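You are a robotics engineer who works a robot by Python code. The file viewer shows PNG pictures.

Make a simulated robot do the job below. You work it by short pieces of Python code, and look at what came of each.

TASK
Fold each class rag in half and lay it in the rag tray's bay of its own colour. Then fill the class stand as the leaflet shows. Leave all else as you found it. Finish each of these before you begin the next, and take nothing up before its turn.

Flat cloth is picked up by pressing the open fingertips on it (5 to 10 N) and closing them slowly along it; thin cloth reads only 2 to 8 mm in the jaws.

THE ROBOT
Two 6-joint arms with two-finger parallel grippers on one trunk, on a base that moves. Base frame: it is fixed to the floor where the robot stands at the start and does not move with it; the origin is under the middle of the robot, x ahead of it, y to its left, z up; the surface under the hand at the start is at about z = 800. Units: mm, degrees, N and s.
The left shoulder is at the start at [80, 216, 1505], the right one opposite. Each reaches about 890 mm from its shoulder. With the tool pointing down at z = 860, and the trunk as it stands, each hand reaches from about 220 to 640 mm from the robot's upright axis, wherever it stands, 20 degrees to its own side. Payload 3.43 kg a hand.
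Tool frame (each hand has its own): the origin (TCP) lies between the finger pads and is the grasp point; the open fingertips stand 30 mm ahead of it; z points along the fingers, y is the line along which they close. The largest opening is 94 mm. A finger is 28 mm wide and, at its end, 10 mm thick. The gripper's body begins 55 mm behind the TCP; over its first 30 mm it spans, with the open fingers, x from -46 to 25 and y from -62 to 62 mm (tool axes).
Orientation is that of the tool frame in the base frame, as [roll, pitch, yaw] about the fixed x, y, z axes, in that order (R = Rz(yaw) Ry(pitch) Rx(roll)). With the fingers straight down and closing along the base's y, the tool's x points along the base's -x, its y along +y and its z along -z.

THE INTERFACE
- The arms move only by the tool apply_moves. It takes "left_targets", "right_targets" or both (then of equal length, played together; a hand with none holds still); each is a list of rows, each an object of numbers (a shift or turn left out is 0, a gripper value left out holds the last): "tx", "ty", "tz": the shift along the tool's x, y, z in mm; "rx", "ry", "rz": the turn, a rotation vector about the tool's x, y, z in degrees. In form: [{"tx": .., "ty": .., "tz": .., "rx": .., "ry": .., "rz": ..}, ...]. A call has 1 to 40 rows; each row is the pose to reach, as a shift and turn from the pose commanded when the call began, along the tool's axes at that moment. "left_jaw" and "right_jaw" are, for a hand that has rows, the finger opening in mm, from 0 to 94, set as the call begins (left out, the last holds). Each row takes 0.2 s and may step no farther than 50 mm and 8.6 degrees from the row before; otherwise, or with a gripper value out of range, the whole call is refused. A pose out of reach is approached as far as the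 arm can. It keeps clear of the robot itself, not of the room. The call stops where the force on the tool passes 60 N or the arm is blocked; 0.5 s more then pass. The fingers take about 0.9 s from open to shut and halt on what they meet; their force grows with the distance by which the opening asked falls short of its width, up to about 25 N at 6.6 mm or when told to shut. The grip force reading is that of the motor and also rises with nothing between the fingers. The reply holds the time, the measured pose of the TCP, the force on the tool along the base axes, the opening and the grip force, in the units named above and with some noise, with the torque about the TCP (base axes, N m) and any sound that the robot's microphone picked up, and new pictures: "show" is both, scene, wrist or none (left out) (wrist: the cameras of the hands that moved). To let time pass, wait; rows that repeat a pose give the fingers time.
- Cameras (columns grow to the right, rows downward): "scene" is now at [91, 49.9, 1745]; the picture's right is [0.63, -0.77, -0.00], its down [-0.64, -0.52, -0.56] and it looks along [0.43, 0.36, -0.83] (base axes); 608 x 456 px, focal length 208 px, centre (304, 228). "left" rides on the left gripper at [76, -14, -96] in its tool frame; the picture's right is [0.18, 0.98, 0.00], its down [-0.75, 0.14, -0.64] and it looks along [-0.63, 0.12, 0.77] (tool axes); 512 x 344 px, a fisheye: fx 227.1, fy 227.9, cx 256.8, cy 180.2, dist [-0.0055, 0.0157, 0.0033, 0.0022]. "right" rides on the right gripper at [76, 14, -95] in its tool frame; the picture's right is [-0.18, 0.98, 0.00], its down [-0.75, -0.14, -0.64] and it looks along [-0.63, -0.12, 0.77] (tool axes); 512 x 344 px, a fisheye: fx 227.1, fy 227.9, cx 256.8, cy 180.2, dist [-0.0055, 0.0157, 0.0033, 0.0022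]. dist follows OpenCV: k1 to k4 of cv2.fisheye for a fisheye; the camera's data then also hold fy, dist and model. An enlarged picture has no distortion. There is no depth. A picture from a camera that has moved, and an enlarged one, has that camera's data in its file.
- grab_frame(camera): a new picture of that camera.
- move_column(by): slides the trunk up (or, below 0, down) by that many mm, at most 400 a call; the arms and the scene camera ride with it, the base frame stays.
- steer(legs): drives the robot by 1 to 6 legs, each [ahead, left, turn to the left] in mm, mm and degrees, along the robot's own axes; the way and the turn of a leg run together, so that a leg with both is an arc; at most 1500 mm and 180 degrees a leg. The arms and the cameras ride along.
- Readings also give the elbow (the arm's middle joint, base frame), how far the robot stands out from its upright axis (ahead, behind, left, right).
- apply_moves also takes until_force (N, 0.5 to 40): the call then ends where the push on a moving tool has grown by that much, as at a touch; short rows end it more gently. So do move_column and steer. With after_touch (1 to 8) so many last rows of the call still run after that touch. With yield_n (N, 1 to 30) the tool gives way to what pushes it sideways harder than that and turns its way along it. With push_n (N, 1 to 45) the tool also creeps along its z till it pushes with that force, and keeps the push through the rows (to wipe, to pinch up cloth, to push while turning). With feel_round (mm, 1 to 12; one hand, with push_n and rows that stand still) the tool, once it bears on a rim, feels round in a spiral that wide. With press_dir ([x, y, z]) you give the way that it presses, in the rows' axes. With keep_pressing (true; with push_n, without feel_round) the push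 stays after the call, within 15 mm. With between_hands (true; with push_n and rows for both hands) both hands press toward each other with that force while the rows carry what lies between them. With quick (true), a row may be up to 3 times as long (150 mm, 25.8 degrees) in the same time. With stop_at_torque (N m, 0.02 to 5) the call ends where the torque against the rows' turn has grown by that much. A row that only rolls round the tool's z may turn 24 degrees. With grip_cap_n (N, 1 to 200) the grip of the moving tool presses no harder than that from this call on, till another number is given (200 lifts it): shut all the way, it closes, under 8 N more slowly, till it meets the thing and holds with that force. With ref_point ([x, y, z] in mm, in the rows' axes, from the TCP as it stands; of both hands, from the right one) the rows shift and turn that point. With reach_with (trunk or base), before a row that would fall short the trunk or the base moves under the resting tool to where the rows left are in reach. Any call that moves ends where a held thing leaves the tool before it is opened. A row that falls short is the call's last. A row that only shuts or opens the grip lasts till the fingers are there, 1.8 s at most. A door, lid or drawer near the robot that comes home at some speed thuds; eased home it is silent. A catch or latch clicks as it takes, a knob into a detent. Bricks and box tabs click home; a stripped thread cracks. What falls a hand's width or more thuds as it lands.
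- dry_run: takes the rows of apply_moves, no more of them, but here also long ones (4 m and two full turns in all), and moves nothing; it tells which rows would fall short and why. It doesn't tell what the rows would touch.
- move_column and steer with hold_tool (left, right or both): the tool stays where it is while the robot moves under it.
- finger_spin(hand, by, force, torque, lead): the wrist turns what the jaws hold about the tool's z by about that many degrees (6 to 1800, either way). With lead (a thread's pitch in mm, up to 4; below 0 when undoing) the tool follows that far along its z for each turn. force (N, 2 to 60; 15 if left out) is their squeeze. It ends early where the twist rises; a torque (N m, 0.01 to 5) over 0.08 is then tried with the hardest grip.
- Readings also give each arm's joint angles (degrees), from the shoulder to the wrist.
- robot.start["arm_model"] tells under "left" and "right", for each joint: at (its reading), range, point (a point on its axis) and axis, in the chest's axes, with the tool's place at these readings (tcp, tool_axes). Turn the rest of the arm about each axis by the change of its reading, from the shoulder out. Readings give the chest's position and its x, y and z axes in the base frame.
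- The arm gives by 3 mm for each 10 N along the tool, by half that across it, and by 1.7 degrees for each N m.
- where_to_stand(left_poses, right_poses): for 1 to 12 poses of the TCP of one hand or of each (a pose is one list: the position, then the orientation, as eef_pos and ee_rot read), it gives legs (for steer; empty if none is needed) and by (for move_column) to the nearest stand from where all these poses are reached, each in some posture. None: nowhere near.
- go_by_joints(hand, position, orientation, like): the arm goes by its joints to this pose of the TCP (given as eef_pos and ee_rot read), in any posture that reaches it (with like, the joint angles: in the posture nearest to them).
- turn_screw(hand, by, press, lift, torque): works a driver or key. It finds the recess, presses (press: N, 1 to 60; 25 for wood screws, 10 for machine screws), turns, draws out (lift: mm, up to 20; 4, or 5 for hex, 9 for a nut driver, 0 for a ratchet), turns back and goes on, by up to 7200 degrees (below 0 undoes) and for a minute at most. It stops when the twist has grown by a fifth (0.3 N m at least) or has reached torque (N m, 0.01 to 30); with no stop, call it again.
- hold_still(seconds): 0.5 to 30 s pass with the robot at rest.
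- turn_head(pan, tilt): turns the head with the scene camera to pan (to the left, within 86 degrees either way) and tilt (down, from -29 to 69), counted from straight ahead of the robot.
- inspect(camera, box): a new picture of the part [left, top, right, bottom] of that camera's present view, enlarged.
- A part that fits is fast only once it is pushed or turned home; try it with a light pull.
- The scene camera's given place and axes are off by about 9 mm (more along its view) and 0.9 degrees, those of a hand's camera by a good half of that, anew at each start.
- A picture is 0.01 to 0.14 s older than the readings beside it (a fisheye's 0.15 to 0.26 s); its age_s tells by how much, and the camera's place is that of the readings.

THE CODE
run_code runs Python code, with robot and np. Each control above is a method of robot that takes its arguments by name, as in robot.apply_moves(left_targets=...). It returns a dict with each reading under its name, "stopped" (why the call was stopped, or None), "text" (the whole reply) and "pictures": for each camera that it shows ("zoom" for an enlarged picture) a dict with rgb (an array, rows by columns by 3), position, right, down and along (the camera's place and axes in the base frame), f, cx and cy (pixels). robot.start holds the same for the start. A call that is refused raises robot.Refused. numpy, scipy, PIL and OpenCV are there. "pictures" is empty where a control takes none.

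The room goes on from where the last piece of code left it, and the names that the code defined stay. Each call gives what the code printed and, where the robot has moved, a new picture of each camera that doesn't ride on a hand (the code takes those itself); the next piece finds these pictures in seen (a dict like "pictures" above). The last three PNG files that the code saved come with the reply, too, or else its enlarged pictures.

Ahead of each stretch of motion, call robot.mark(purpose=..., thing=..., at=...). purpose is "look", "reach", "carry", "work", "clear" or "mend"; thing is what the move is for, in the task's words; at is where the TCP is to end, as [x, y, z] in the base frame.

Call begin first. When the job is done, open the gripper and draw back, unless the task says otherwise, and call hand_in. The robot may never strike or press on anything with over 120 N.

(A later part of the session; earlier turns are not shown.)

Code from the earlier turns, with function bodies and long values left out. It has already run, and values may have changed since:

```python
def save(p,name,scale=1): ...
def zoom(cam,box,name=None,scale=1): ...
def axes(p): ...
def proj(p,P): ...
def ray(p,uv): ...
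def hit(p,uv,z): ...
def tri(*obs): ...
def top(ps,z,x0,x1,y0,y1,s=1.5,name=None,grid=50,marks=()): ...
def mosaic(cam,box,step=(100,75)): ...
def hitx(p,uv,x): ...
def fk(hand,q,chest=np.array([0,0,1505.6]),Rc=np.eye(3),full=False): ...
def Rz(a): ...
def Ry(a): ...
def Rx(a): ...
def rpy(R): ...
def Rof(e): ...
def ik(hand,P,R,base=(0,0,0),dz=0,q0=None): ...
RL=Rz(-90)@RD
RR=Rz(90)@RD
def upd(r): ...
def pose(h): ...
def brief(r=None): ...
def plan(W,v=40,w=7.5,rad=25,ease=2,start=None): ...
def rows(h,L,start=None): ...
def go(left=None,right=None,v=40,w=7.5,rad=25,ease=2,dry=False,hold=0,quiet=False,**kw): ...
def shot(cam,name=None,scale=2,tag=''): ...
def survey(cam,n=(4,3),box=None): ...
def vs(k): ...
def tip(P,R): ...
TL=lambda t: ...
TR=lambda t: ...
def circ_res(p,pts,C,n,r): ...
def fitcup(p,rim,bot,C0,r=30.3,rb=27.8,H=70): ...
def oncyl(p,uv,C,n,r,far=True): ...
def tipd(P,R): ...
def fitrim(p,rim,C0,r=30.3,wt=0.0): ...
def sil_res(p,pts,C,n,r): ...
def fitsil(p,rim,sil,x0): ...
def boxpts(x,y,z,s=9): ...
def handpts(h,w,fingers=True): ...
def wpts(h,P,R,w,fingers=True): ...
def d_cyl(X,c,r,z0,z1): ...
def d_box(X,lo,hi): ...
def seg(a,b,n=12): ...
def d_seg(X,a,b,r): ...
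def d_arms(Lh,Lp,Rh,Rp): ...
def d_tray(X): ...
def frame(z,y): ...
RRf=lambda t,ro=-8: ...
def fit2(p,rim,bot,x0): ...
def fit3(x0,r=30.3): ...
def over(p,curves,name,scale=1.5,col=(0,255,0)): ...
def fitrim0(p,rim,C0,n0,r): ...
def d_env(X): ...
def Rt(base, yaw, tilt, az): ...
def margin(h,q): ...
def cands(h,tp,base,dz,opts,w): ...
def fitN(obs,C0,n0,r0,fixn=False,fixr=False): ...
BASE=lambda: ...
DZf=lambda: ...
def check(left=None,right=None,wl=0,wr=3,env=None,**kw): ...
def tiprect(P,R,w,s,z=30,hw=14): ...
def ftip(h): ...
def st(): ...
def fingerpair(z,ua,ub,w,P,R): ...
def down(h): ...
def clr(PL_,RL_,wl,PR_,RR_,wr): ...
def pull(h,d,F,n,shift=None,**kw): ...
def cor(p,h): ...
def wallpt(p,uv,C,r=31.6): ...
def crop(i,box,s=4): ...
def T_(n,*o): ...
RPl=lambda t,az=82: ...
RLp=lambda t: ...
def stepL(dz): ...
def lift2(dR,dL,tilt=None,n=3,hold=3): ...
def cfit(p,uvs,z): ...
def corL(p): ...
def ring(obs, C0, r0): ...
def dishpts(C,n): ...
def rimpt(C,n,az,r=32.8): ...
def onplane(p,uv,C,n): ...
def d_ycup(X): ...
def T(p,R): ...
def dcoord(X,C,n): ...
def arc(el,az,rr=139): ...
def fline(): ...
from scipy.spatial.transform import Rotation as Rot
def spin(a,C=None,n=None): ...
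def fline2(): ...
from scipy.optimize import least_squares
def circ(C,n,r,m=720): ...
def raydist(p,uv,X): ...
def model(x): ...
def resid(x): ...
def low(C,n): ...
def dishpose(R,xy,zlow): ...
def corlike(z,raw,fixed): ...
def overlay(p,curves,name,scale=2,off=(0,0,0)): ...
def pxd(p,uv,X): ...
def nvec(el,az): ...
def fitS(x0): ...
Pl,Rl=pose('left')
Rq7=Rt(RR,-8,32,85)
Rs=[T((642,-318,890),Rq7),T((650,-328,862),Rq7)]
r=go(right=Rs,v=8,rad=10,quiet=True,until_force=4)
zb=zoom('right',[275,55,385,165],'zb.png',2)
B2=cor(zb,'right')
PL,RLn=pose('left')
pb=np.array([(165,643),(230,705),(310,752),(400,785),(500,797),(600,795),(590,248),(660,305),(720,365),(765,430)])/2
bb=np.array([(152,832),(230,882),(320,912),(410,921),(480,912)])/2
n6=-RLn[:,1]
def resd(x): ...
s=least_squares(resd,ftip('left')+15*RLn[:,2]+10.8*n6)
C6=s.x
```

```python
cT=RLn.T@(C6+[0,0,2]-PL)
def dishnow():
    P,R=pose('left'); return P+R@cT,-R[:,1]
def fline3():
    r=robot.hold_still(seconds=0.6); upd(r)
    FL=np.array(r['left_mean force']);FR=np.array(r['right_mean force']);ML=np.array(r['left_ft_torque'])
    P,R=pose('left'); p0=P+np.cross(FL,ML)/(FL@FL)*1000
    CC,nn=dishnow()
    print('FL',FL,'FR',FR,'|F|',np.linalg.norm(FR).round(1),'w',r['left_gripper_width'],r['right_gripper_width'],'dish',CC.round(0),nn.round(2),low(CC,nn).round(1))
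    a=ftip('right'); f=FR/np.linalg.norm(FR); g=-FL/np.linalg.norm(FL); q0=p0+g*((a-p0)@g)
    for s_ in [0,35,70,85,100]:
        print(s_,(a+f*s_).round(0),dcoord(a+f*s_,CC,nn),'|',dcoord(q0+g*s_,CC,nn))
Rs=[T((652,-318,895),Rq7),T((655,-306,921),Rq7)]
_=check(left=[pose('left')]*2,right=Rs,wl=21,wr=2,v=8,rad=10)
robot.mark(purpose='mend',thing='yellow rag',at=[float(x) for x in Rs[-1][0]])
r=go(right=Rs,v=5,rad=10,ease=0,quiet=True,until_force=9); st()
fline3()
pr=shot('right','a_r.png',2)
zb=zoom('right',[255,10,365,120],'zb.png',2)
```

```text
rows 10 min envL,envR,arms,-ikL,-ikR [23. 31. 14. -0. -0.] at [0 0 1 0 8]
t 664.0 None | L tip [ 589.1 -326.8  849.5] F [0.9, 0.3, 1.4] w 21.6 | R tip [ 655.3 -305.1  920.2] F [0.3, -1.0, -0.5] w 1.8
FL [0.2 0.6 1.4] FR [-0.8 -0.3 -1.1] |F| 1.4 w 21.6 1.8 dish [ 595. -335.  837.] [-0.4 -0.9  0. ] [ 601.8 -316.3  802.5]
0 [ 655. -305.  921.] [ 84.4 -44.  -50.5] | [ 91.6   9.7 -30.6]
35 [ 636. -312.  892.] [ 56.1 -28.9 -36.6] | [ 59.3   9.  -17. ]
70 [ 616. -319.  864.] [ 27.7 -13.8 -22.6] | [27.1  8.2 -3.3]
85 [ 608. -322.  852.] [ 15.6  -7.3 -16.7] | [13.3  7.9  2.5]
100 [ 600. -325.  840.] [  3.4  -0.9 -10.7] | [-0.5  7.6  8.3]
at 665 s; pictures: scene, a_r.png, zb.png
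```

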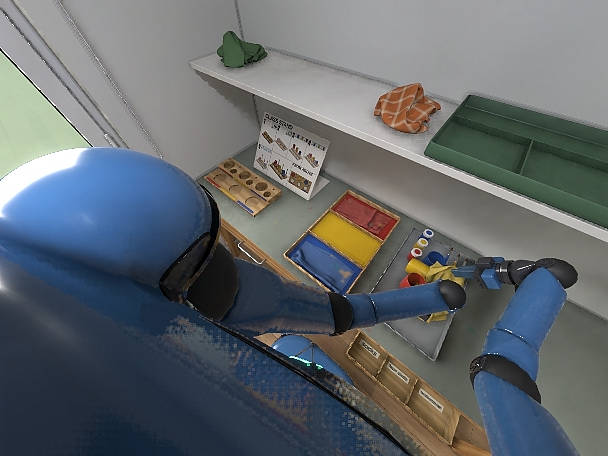

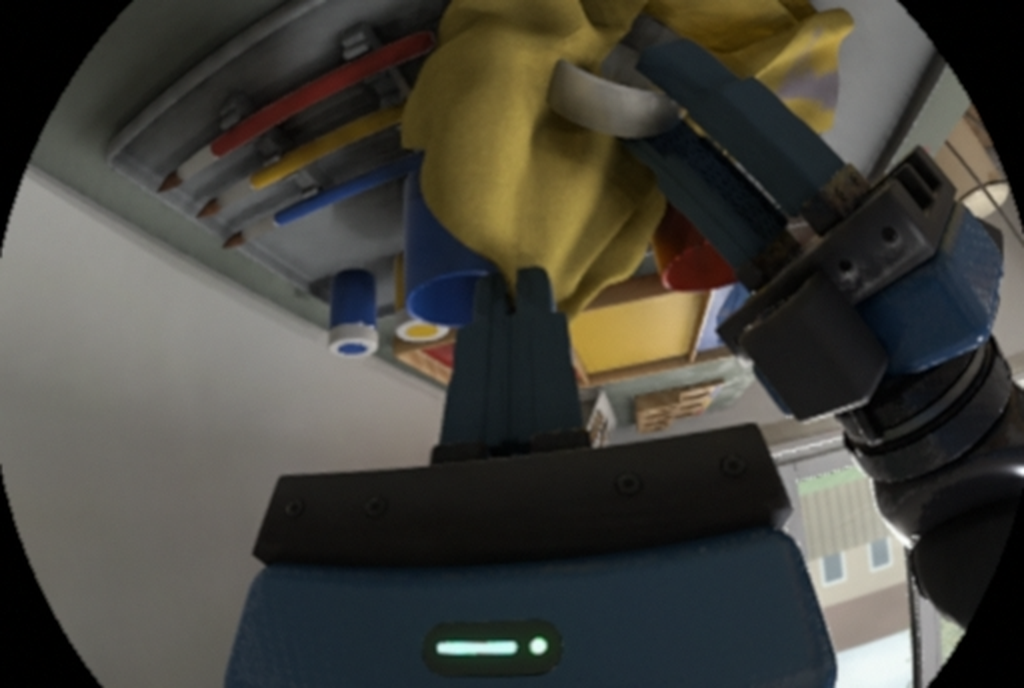

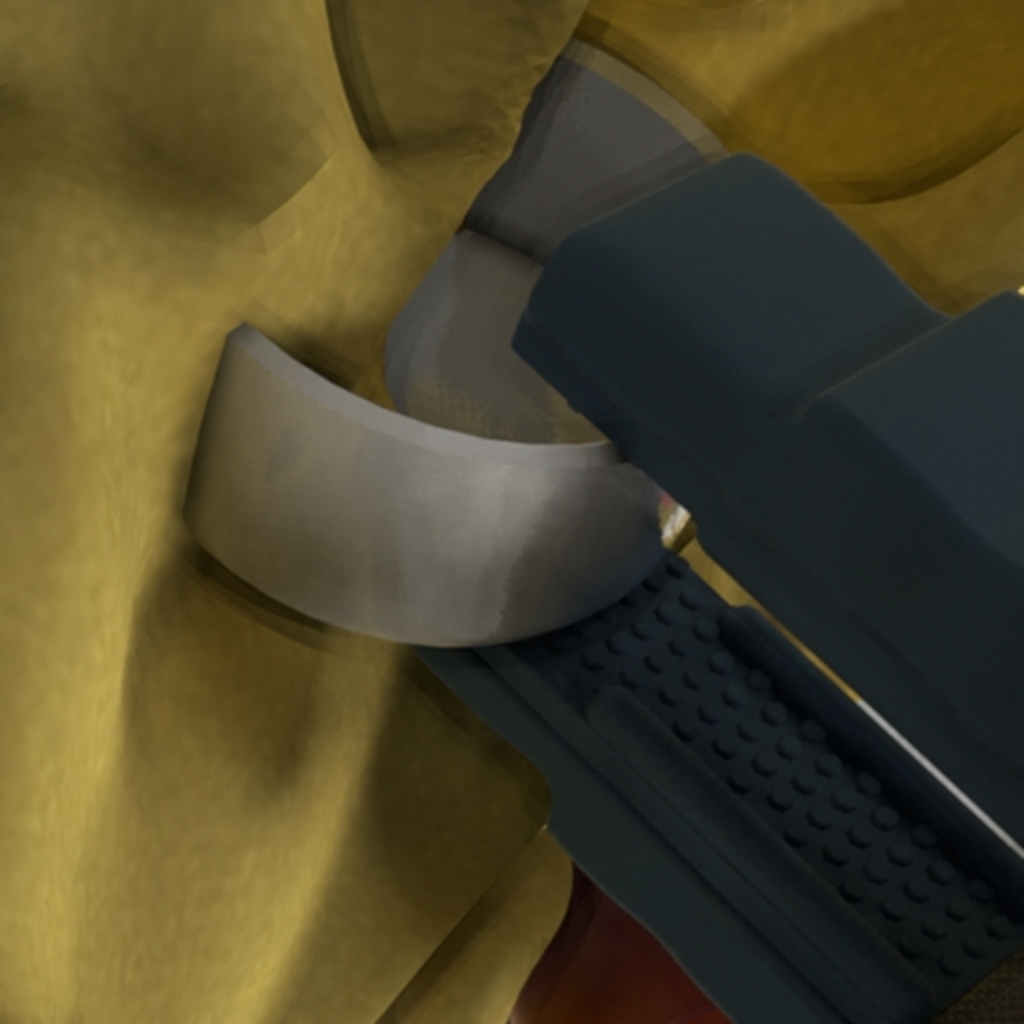

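```python
Rq8=Rt(RR,-14,26,76)
L0=ftip('left').copy(); PL,RLn=pose('left')
d=np.array([np.cos(np.radians(172)),np.sin(np.radians(172)),0])
Ls=[T(L0+12*d+[0,0,4],RLn),T(L0+20*d+[0,0,7],RLn)]
Rs=[T((664,-318,885),Rq8),T((672,-326,852),Rq8)]
_=check(left=Ls,right=Rs,wl=21,wr=2,v=8,rad=10)
robot.mark(purpose='mend',thing='dish caught in the yellow rag',at=[float(x) for x in Ls[-1][0]])
r=go(left=Ls,right=Rs,v=6,rad=10,ease=0,quiet=True,until_force=5); st()
fline3()
pr=shot('right','a_r.png',2)
zb=zoom('right',[300,70,410,180],'zb.png',2)
pl=shot('left','a_l.png',2)
```

```text
rows 11 min envL,envR,arms,-ikL,-ikR [23. 20. 27. -0. -0.] at [ 0 10  3  1  0]
t 668.0 None | L tip [ 569.  -325.1  857.5] F [0.8, -0.6, -0.5] w 21.6 | R tip [ 670.9 -326.9  850.6] F [-1.2, 0.8, 1.0] w 1.8
FL [ 0.8 -0.1 -0.6] FR [-0.9 -0.1  0.5] |F| 1.0 w 21.6 1.8 dish [ 574. -333.  845.] [-0.4 -0.9  0. ] [ 581.7 -314.7  810.3]
0 [ 671. -327.  851.] [  6.5 -86.3 -44. ] | [-42.4 -62.6   3.8]
35 [ 641. -331.  868.] [ 23.9 -60.1 -28.6] | [-21.8 -35.2  11.2]
70 [ 611. -334.  886.] [ 41.4 -33.9 -13.3] | [-1.3 -7.8 18.6]
85 [ 598. -335.  893.] [ 48.8 -22.7  -6.7] | [ 7.5  3.9 21.8]
100 [ 585. -337.  901.] [ 56.3 -11.5  -0.1] | [16.3 15.6 24.9]
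at 669 s; pictures: scene, a_r.png, zb.png, a_l.png
```

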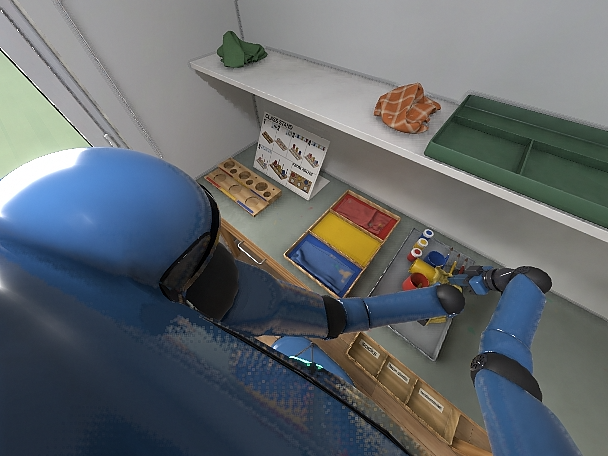

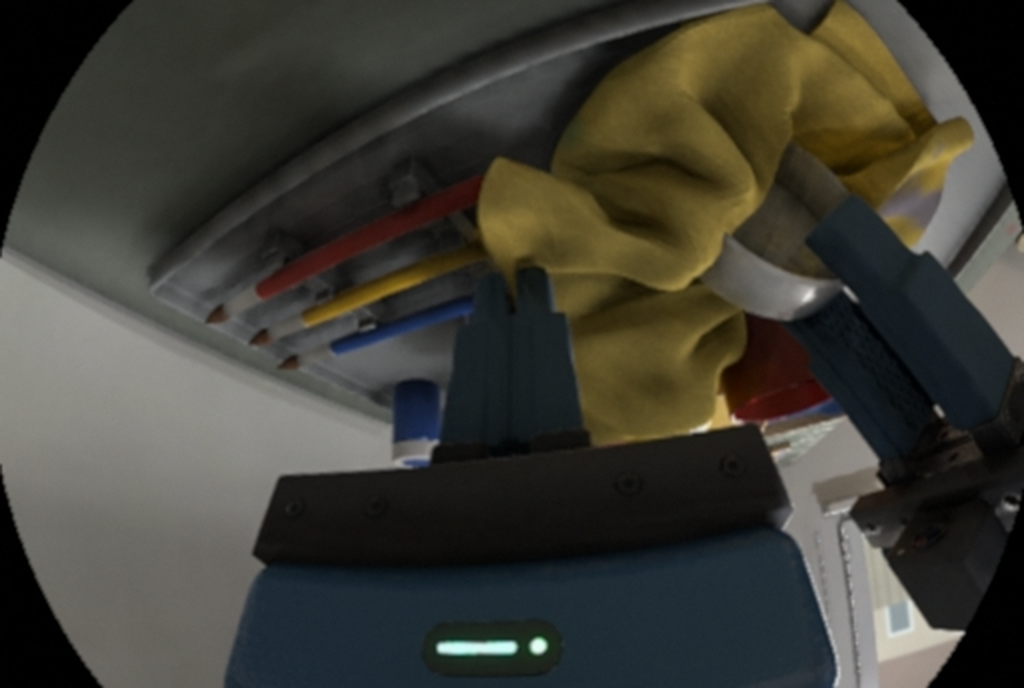

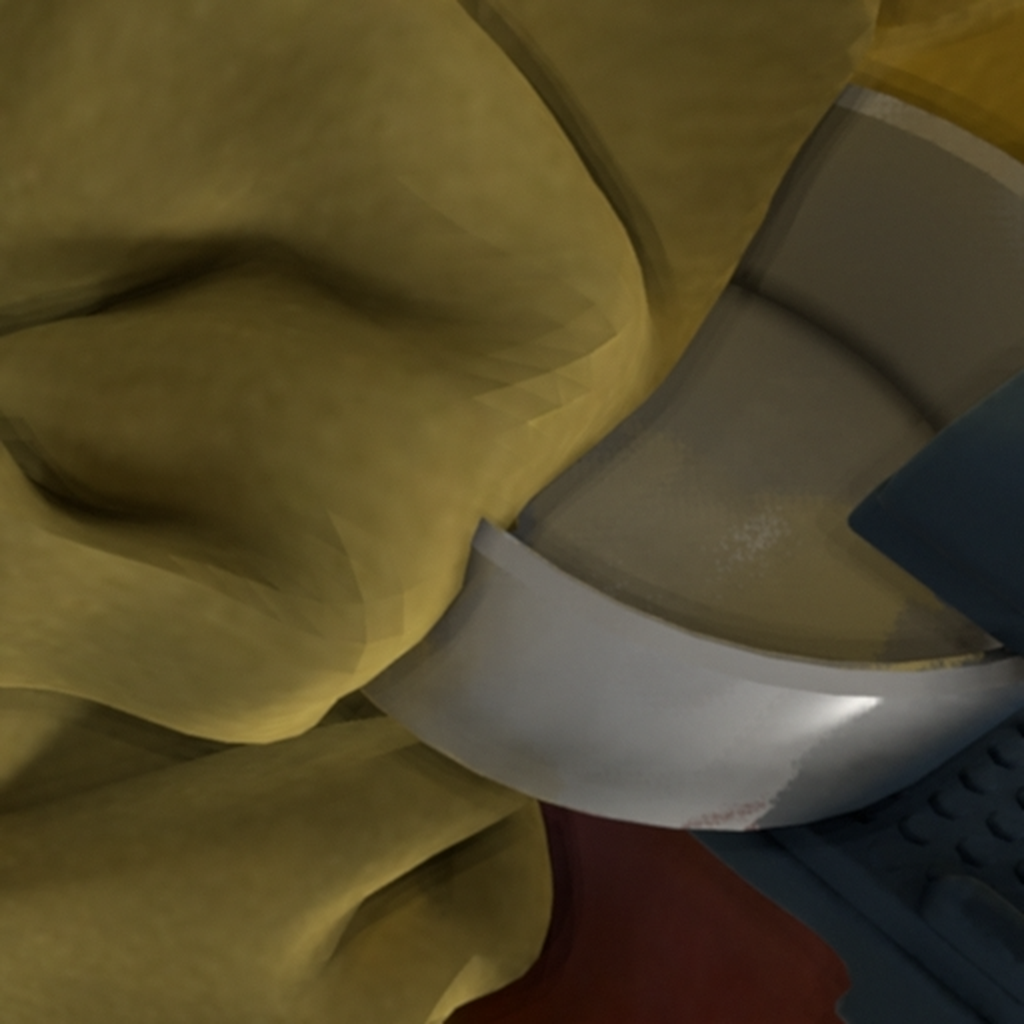

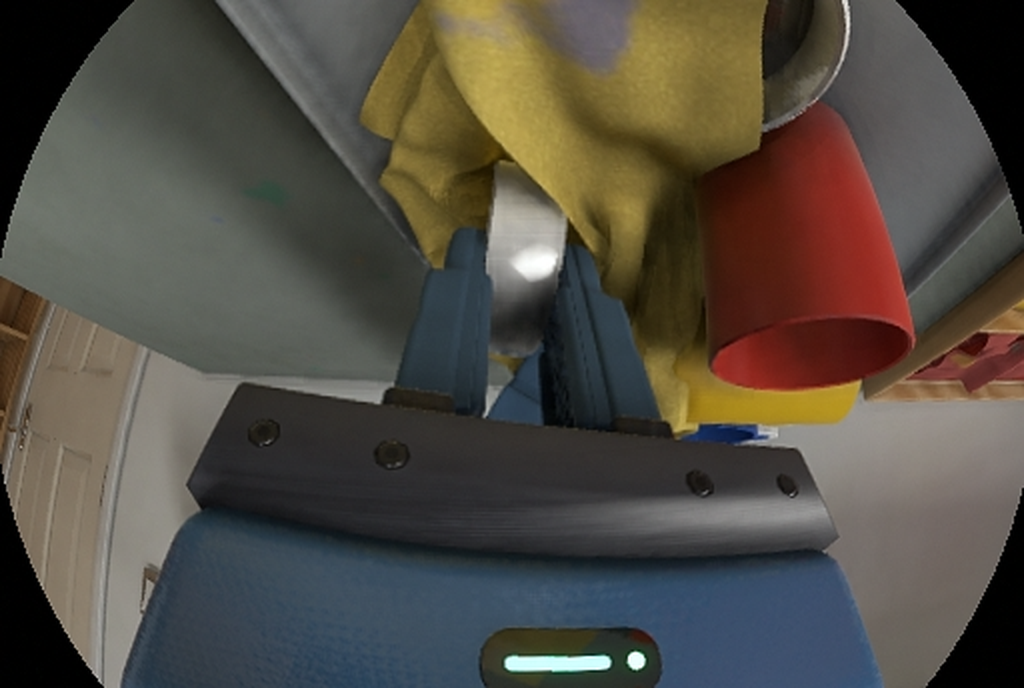

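```python
PL,RLn=pose('left'); CC,nn=dishnow()
def wheel(xy,azn,tilt,zc=845.,lean=0):
    R=Rt(RL,azn-180,tilt,azn+90)
    if lean: 
        axh=np.array([np.cos(np.radians(azn+90)),np.sin(np.radians(azn+90)),0]); R=Rot.from_rotvec(np.radians(lean)*axh).as_matrix()@R
    C=np.array([xy[0],xy[1],zc]); return (C-R@cT,R)
print(wheel((574,-333),246.3,32)[0],PL)
for ra in [(-14,26,76),(-10,40,80),(0,45,90)]:
  Rr=Rt(RR,*ra)
  for xy,azn,t in [((555,-337),270,32),((545,-340),290,25),((540,-340),305,20),((540,-340),305,10),((540,-340),315,10)]:
    P,R=wheel(xy,azn,t); print(ra,xy,azn,t,clr(P,R,21,T((671,-330,851),Rr)[0],Rr,2))
```

```text
[ 554.  -318.9  883.3] [ 554.7 -318.5  882.9]
(-14, 26, 76) (555, -337) 270 32 {'ik': (0, 0), 'elbow': (65, 49), 'env': (54, 19), 'arms': -13, 'zmin': (850, 845)}
(-14, 26, 76) (545, -340) 290 25 {'ik': (0, 0), 'elbow': (52, 49), 'env': (65, 19), 'arms': -54, 'zmin': (853, 845)}
(-14, 26, 76) (540, -340) 305 20 {'ik': (0, 0), 'elbow': (41, 49), 'env': (70, 19), 'arms': -70, 'zmin': (854, 845)}
(-14, 26, 76) (540, -340) 305 10 {'ik': (0, 0), 'elbow': (40, 49), 'env': (65, 19), 'arms': -45, 'zmin': (858, 845)}
(-14, 26, 76) (540, -340) 315 10 {'ik': (0, 0), 'elbow': (35, 49), 'env': (70, 19), 'arms': -49, 'zmin': (858, 845)}
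(-10, 40, 80) (555, -337) 270 32 {'ik': (0, 0), 'elbow': (65, 35), 'env': (54, 16), 'arms': 17, 'zmin': (850, 842)}
(-10, 40, 80) (545, -340) 290 25 {'ik': (0, 0), 'elbow': (52, 35), 'env': (65, 16), 'arms': -25, 'zmin': (853, 842)}
(-10, 40, 80) (540, -340) 305 20 {'ik': (0, 0), 'elbow': (41, 35), 'env': (70, 16), 'arms': -38, 'zmin': (854, 842)}
(-10, 40, 80) (540, -340) 305 10 {'ik': (0, 0), 'elbow': (40, 35), 'env': (65, 16), 'arms': -10, 'zmin': (858, 842)}
(-10, 40, 80) (540, -340) 315 10 {'ik': (0, 0), 'elbow': (35, 35), 'env': (70, 16), 'arms': -14, 'zmin': (858, 842)}
(0, 45, 90) (555, -337) 270 32 {'ik': (0, 16), 'elbow': (65, 12), 'env': (54, 15), 'arms': 53, 'zmin': (850, 841)}
(0, 45, 90) (545, -340) 290 25 {'ik': (0, 16), 'elbow': (52, 12), 'env': (65, 15), 'arms': 8, 'zmin': (853, 841)}
(0, 45, 90) (540, -340) 305 20 {'ik': (0, 16), 'elbow': (41, 12), 'env': (70, 15), 'arms': -11, 'zmin': (854, 841)}
(0, 45, 90) (540, -340) 305 10 {'ik': (0, 16), 'elbow': (40, 12), 'env': (65, 15), 'arms': 4, 'zmin': (858, 841)}
(0, 45, 90) (540, -340) 315 10 {'ik': (0, 16), 'elbow': (35, 12), 'env': (70, 15), 'arms': -1, 'zmin': (858, 841)}
at 669 s; pictures: none, as the robot has not moved
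```

```python
B2=cor(zb,'right'); zb_prev=B2
CC,nn=dishnow()
for q in [(635,335),(375,640),(260,735),(855,75)]:
    print(q,[ (onplane(B2,np.array(q)/2,CC+k*nn,nn)).round(0) for k in (0,10,20,30)])
zc=zoom('left',[160,60,260,160],'zc.png',2); Zc=cor(zc,'left')
o=np.array(B2['position']);d=ray(B2,np.array((635,335))/2)
for k in (0,10,20,30):
    X=onplane(B2,np.array((635,335))/2,CC+k*nn,nn); print(k,(np.array(proj(Zc,X))*2).round(0))
```

```text
(635, 335) [array([ 587., -338.,  841.]), array([ 591., -351.,  851.]), array([ 596., -364.,  861.]), array([ 600., -377.,  872.])]
(375, 640) [array([ 612., -349.,  868.]), array([ 614., -361.,  875.]), array([ 615., -372.,  882.]), array([ 617., -384.,  889.])]
(260, 735) [array([ 622., -353.,  875.]), array([ 622., -364.,  881.]), array([ 622., -375.,  888.]), array([ 623., -386.,  894.])]
(855, 75) [array([ 560., -327.,  812.]), array([ 567., -341.,  826.]), array([ 575., -355.,  839.]), array([ 583., -369.,  853.])]
0 [904. 802.]
10 [769. 935.]
20 [ 639. 1062.]
30 [ 516. 1183.]
at 669 s; pictures: zc.png
```

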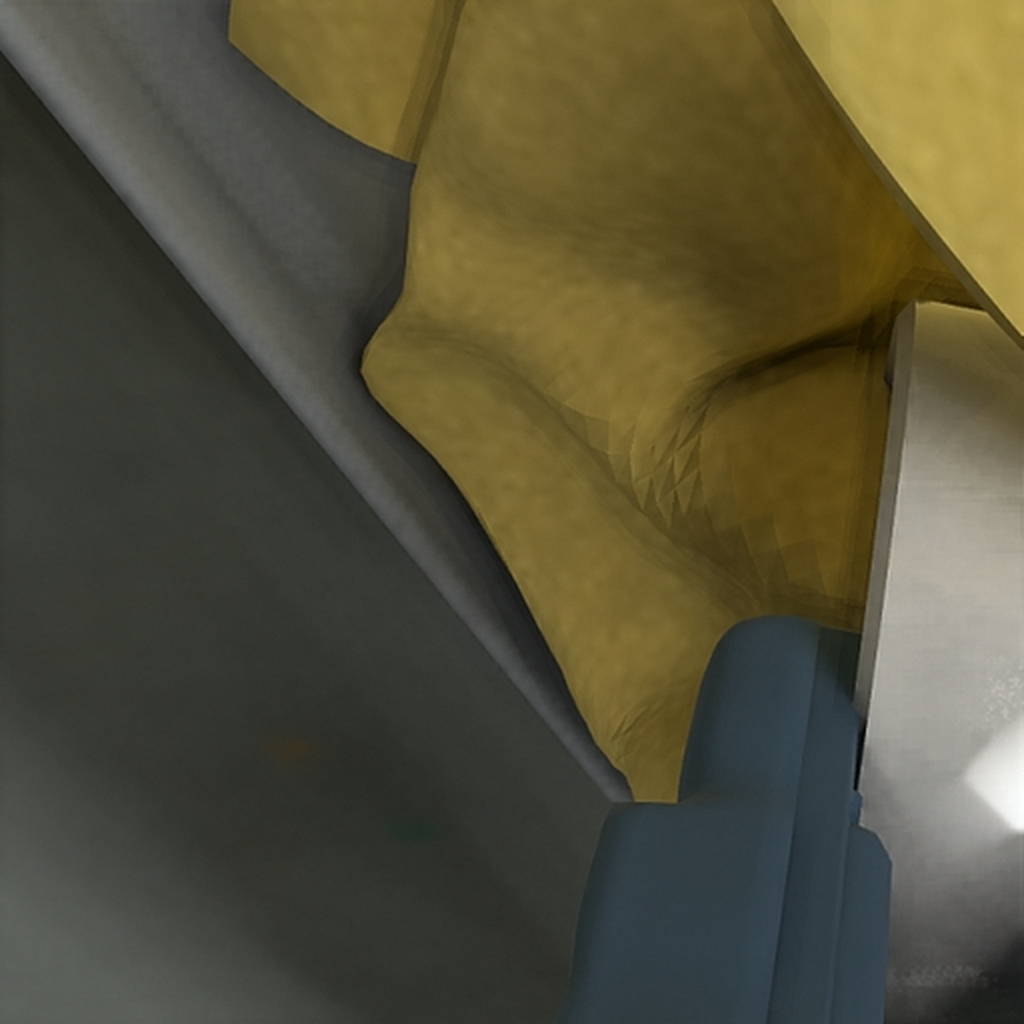

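```python
Rq9=Rt(RR,0,28,90)
Rs=[T((664,-345,872),Rq8),T((612,-392,868),Rq9)]
_=check(left=[pose('left')]*2,right=Rs,wl=21,wr=30,v=15,rad=15)
robot.mark(purpose='reach',thing='yellow rag',at=[float(x) for x in Rs[-1][0]])
r=go(right=[T((660,-329,847),Rq8)],v=8,ease=0,quiet=True)
r=robot.apply_moves(right_targets=[{}],right_jaw=14); upd(r)
r=go(right=Rs,v=15,rad=15,right_jaw=30,quiet=True); st()
pr=shot('right','a_r.png',2)
zb=zoom('right',[190,70,350,230],'zb.png',2)
zc=zoom('left',[160,60,260,160],'zc.png',2)
```

```text
rows 9 min envL,envR,arms,-ikL,-ikR [32. 22. 35. -0. -0.] at [0 0 7 0 0]
t 672.3 None | L tip [ 569.  -325.   857.5] F [-0.3, 0.0, -1.5] w 21.6 | R tip [ 609.9 -392.4  866.8] F [0.8, 0.3, -0.2] w 29.9
at 672 s; pictures: scene, a_r.png, zb.png, zc.png
```

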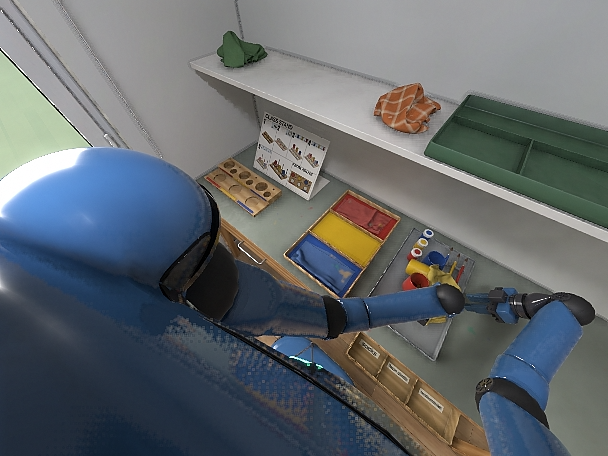

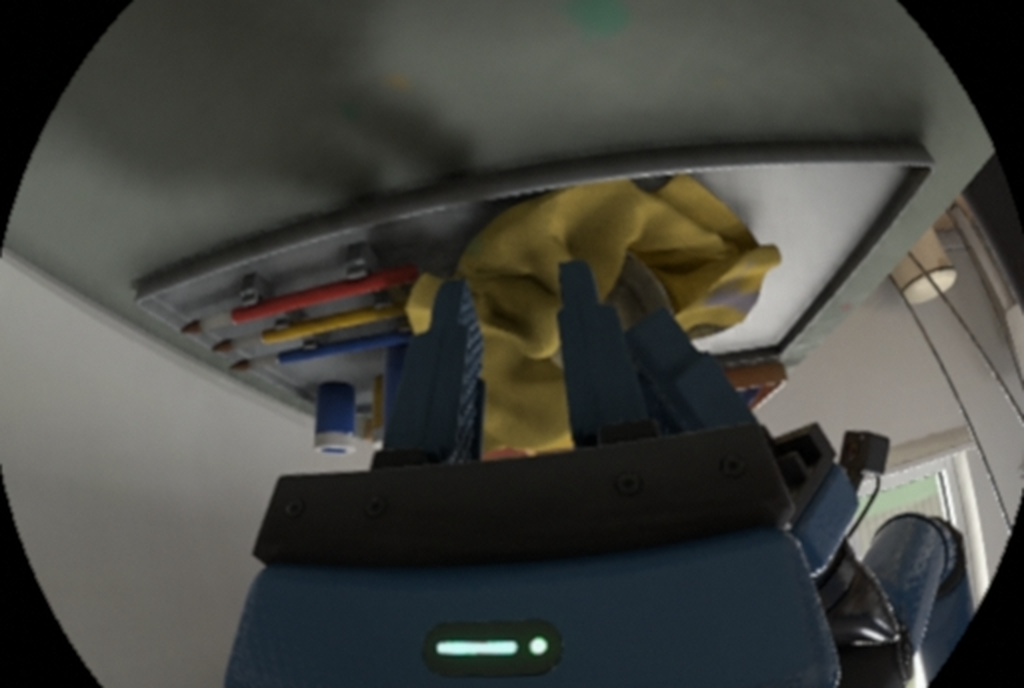

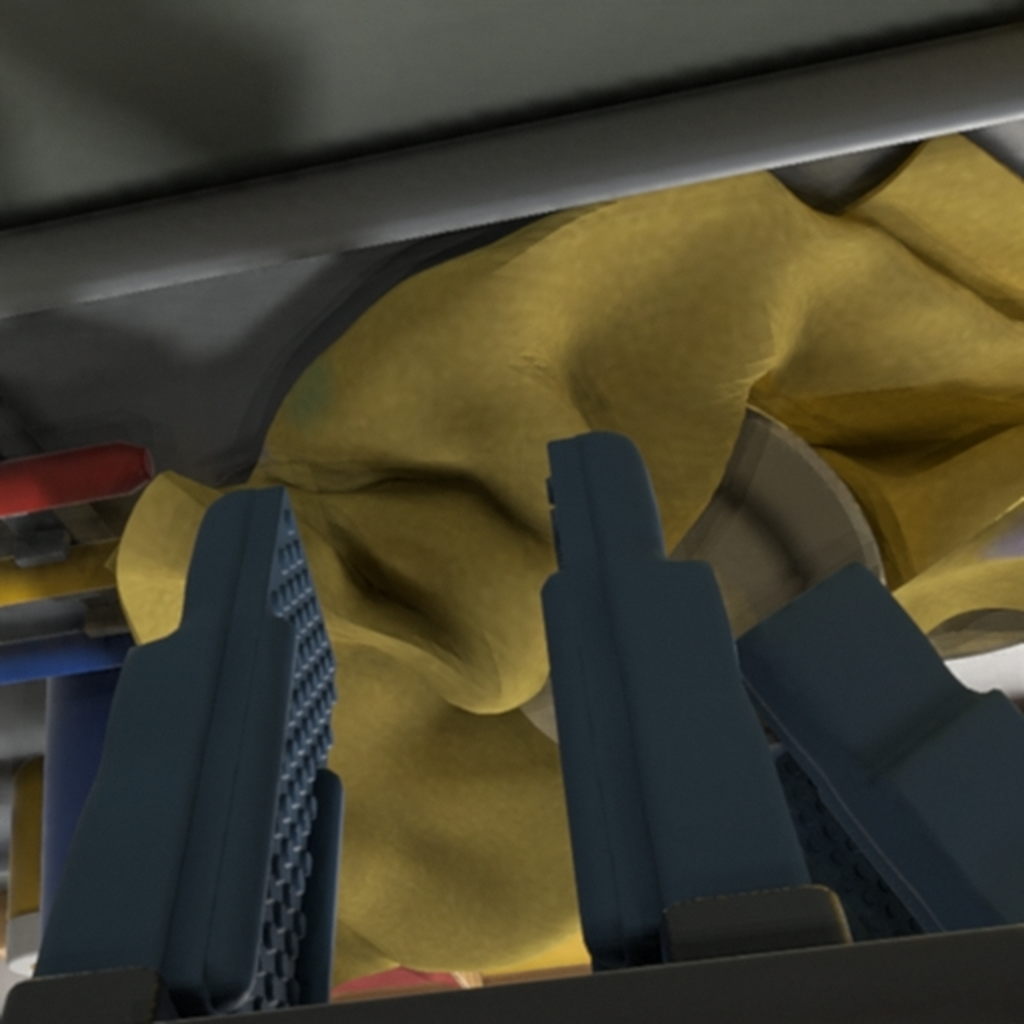

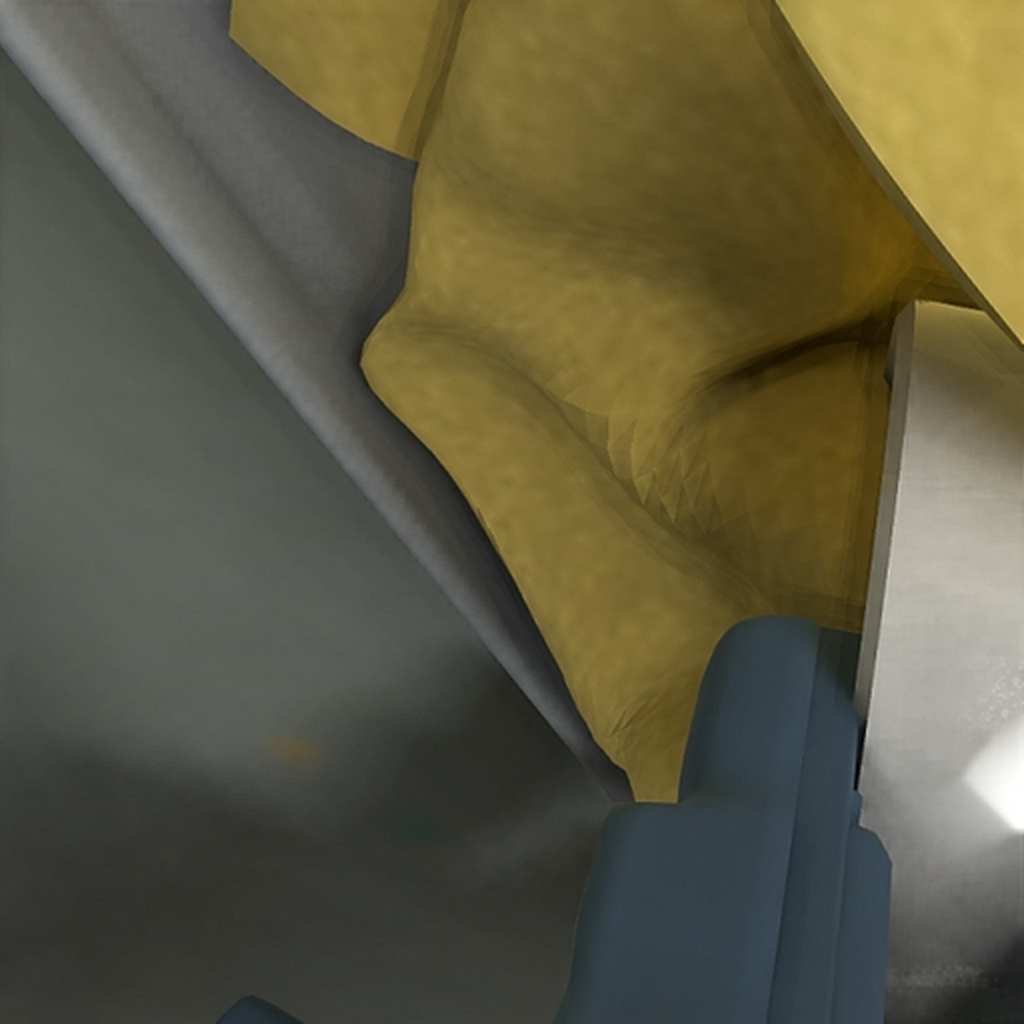

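```python
B2=cor(zb,'right');Zc=cor(zc,'left')
for a,b in [((535,362),(622,725)),((765,360),(665,490)),((770,175),(365,360)),((960,135),(232,35))]:
    print(tri((B2,np.array(a)/2),(Zc,np.array(b)/2)))
print(tri((B2,np.array((490,705))/2),(zb_prev,np.array((280,735))/2)))
print(tri((B2,np.array((430,475))/2),(zb_prev,np.array((250,245))/2)))
for q in [(770,175),(600,205),(400,285),(270,440),(165,472)]: print(q,hit(B2,np.array(q)/2,808).round(0))
```

```text
(array([ 594.6, -371.5,  825.9]), [0.12605429415155397, 0.12605429415162567])
(array([ 562. , -355.2,  823.3]), [2.765392315637761, 2.7653923156378806])
(array([ 559.8, -382.7,  811.2]), [0.534133842474383, 0.5341338424743801])
(array([ 532.8, -378.4,  806.7]), [0.7754039718551977, 0.7754039718551865])
(array([ 614.9, -292.2,  843.1]), [2.939896544410109, 2.9398965444101184])
(array([ 613. , -351.3,  829.4]), [0.7837759471845281, 0.7837759471847022])
(770, 175) [ 559. -380.  808.]
(600, 205) [ 582. -380.  808.]
(400, 285) [ 613. -372.  808.]
(270, 440) [ 643. -339.  808.]
(165, 472) [ 664. -335.  808.]
at 672 s; pictures: none, as the robot has not moved
```

```python
V=np.array([595,-372,826.5])
for ra in [(0,22,90),(0,28,90),(15,28,105),(25,30,115)]:
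    Rr=Rt(RR,*ra); tp=V+8*Rr[:,2]
    print(ra,tp.round(0),clr(*pose('left'),21,T(tp,Rr)[0],Rr,24))
```

```text
(0, 22, 90) [ 595. -369.  819.] {'ik': (0, 0), 'elbow': (71, 62), 'env': (32, 35), 'arms': 21, 'zmin': (850, 814)}
(0, 28, 90) [ 595. -368.  819.] {'ik': (0, 0), 'elbow': (71, 58), 'env': (32, 35), 'arms': 24, 'zmin': (850, 813)}
(15, 28, 105) [ 594. -368.  819.] {'ik': (0, 0), 'elbow': (71, 47), 'env': (32, 36), 'arms': 29, 'zmin': (850, 813)}
(25, 30, 115) [ 593. -368.  820.] {'ik': (0, 0), 'elbow': (71, 34), 'env': (32, 35), 'arms': 31, 'zmin': (850, 813)}
at 672 s; pictures: none, as the robot has not moved
```

```python
Rq9=Rt(RR,0,26,90); tp=V+7.5*Rq9[:,2]
Rs=[T(tp-25*Rq9[:,2],Rq9),T(tp,Rq9)]
robot.mark(purpose='reach',thing='yellow rag',at=[float(x) for x in Rs[-1][0]])
r=go(right=Rs,v=8,rad=8,right_jaw=24,quiet=True,until_force=4); st()
zb=zoom('right',[200,80,320,200],'zb.png',2)
r=robot.apply_moves(right_targets=[{}],right_jaw=0,grip_cap_n=20); upd(r); st()
pr=shot('right','a_r.png',2)
```

```text
t 675.1 None | L tip [ 569.1 -325.1  857.4] F [-0.5, 0.1, -0.5] w 21.6 | R tip [ 595.4 -368.2  821.8] F [0.7, -0.4, -1.1] w 23.9
t 677.0 None | L tip [ 569.1 -325.1  857.4] F [0.3, -0.2, -0.1] w 21.6 | R tip [ 596.2 -368.5  821.2] F [0.1, 0.6, 0.2] w 2.0
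at 677 s; pictures: scene, zb.png, a_r.png
```

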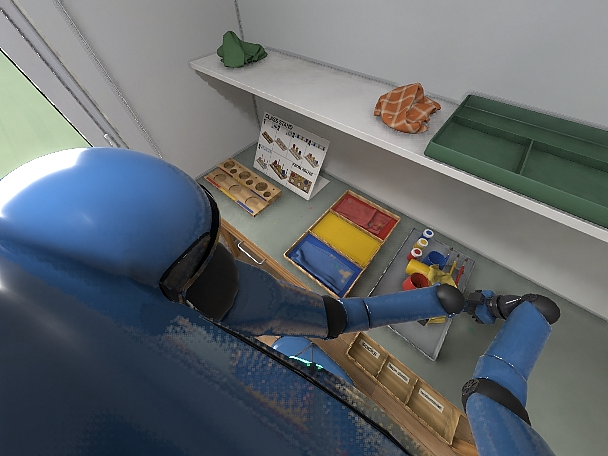

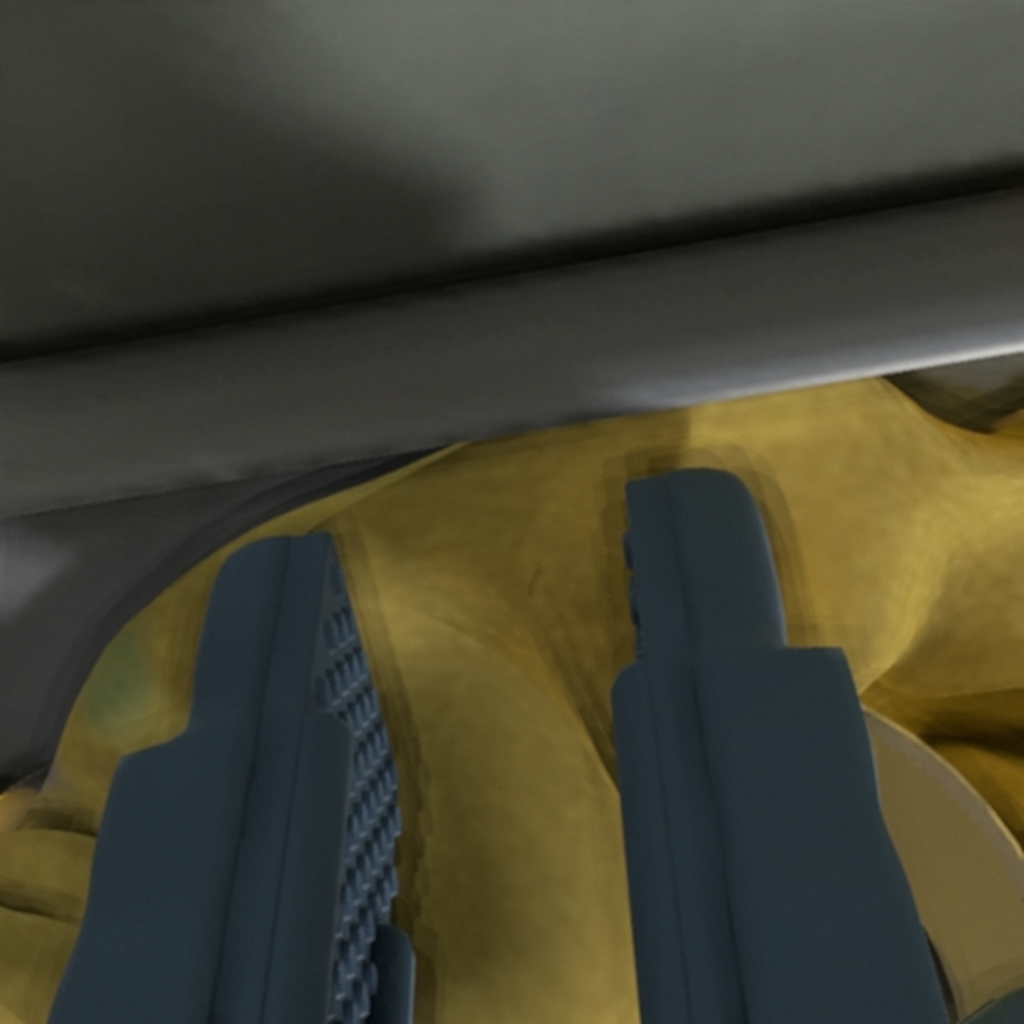

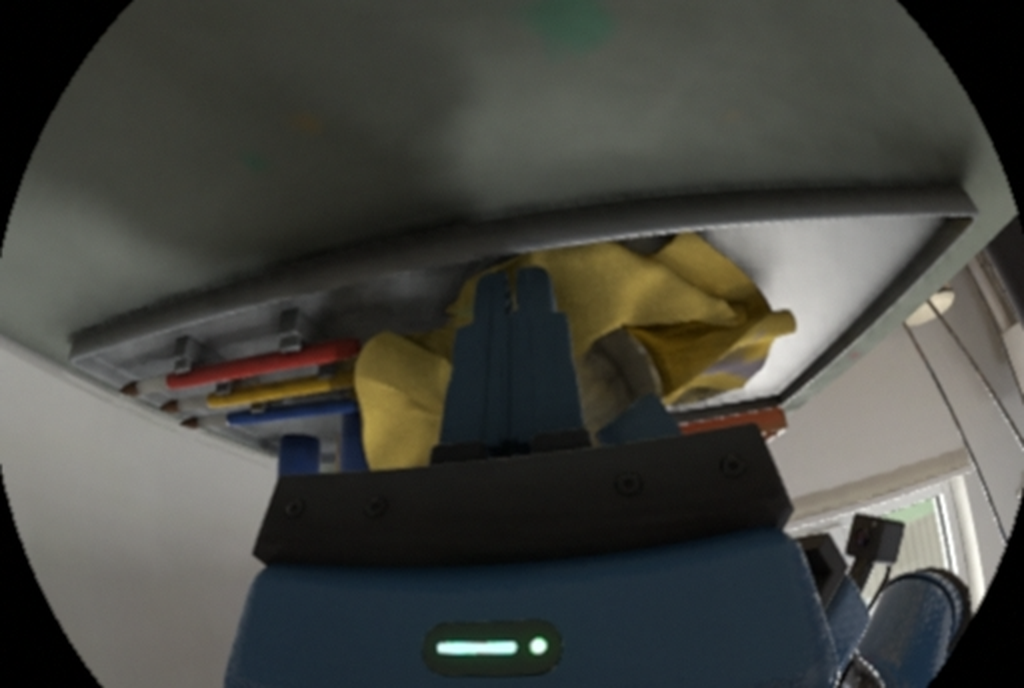

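```python
Rs=[T((597,-382,838),Rq9),T((598,-422,836),Rq9)]
robot.mark(purpose='mend',thing='yellow rag',at=[float(x) for x in Rs[-1][0]])
r=go(right=Rs,v=5,rad=10,ease=0,quiet=True,until_force=7); st()
fline3()
pr=shot('right','a_r.png',2)
pl=shot('left','a_l.png',2)
zb=zoom('right',[250,110,370,230],'zb.png',2)
```

```text
t 680.3 stopped in row 13 (right hand): the force on the tool changed by as much as was asked; the commanded pose now lies on the row's line, as far along as the tool got | L tip [ 571.7 -327.3  856.5] F [3.3, -4.0, -0.7] w 19.4 | R tip [ 595.8 -414.6  835.5] F [-2.0, 3.8, 0.5] w 2.0
FL [ 2.4 -3.3 -1.5] FR [-2.7  3.5  0.8] |F| 4.5 w 19.5 2.0 dish [ 577. -335.  843.] [-0.4 -0.9  0. ] [ 584.5 -317.   809.3]
0 [ 596. -415.  835.] [ -8.9 -49.1  66. ] | [-22.2 -54.9  46.6]
35 [ 574. -388.  842.] [ -2.3 -18.7  49.8] | [-10.  -26.6  29.8]
70 [ 553. -361.  848.] [ 4.4 11.6 33.7] | [ 2.1  1.6 13.1]
85 [ 544. -350.  851.] [ 7.2 24.6 26.7] | [ 7.3 13.7  5.9]
100 [ 535. -338.  854.] [10.  37.6 19.8] | [12.5 25.8 -1.3]
at 681 s; pictures: scene, a_r.png, a_l.png, zb.png
```

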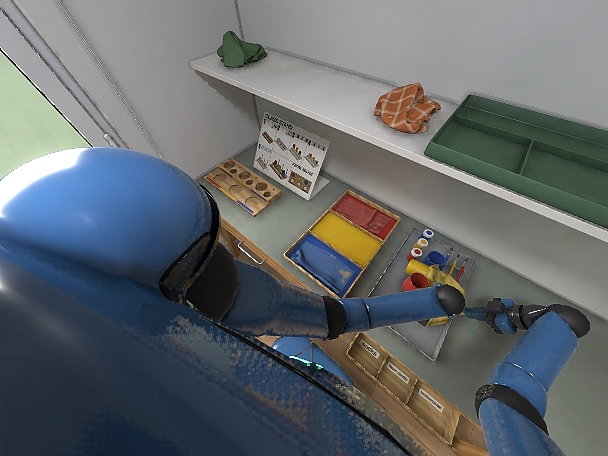

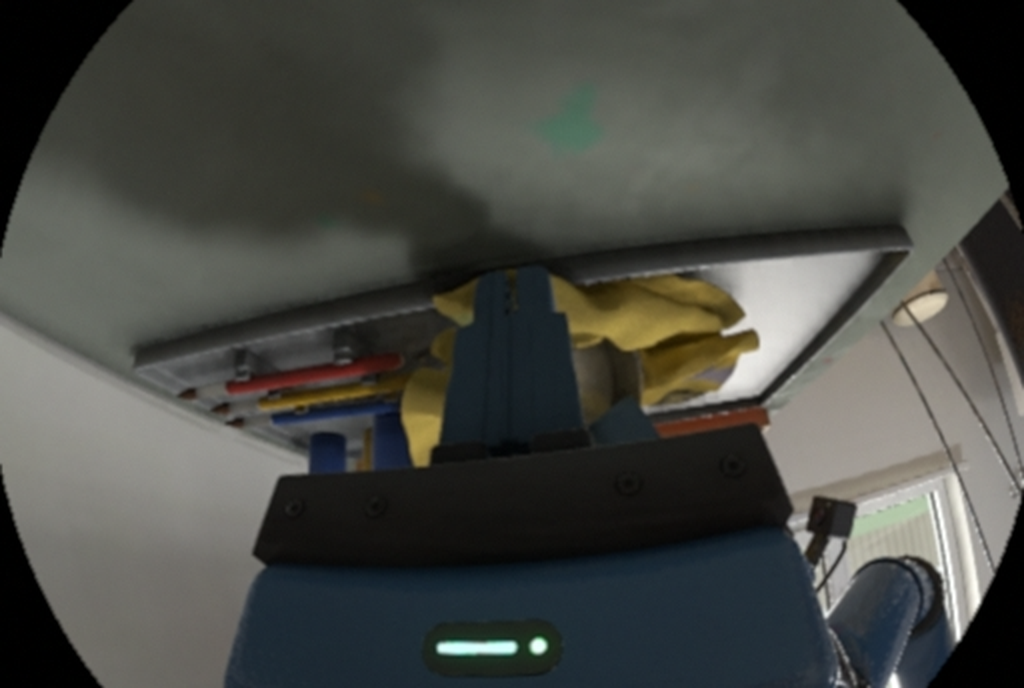

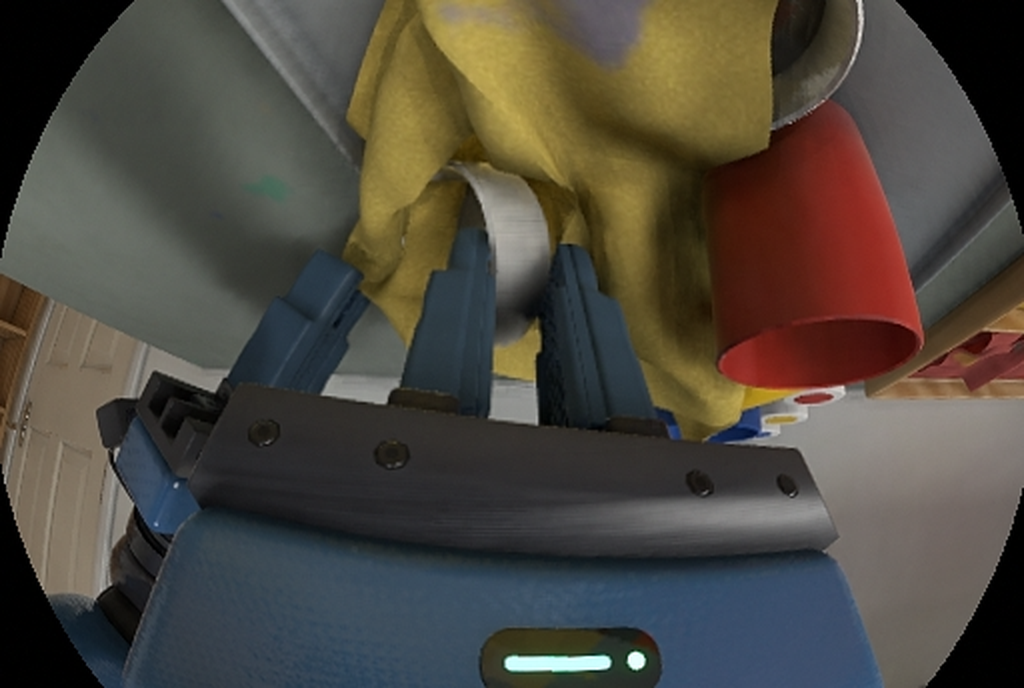

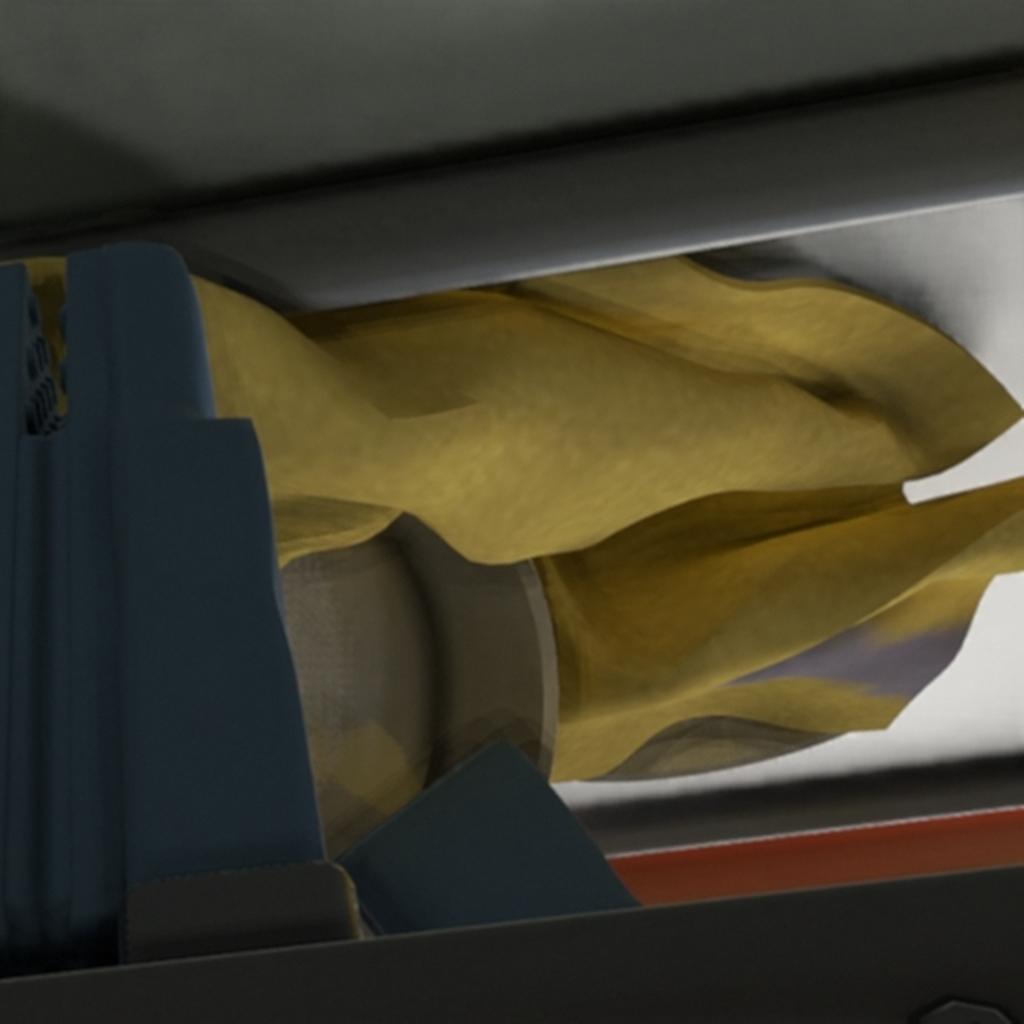

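```python
r=robot.hold_still(seconds=0.5); upd(r); print(r['text'])
pl=shot('left','l.png',2); pr=shot('right','r.png',2); ps=zoom('scene',[370,250,490,340],'s.png',1.5)
```

```text
time_s: 681.4
left_eef_pos: [557.0, -320.8, 881.5]
left_ee_rot: [-179.4, 32.5, 156.8]
left_wrist_force: [1.9, -3.4, -1.6]
left_mean force: [2.87, -3.22, -1.24]
left_ft_torque: [-0.04, -0.06, 0.06]
left_gripper_width: 19.5
left_grip_force: 19.5
left_joint angles: [-42.4, 25.3, 0.0, 70.3, -10.7, -64.7, 20.9]
left_elbow: [217.9, -61.0, 1059.5]
right_eef_pos: [596.0, -428.8, 862.0]
right_ee_rot: [179.8, 26.3, -90.1]
right_wrist_force: [-3.4, 4.1, 0.4]
right_mean force: [-2.81, 3.29, 0.89]
right_ft_torque: [0.1, 0.07, 0.14]
right_gripper_width: 2.0
right_grip_force: 25.3
right_joint angles: [16.7, 31.4, 0.0, 58.8, 25.3, -97.6, -104.9]
right_elbow: [288.3, -426.9, 1083.0]
trunk travel left (down, up): [-705.0, 135.0]
robot x, y, heading: [2.0, -144.3, 0.1]
stands out: [643.0, 332.0, 324.0, 429.0]
chest position: [-0.6, -149.3, 1372.5]
chest axes: [[1.0, 0.0012, -0.0003], [-0.0012, 1.0, 0.0001], [0.0003, -0.0001, 1.0]]
head pan, tilt: [39.3, 55.8]
at 681 s; pictures: scene, l.png, r.png, s.png
```

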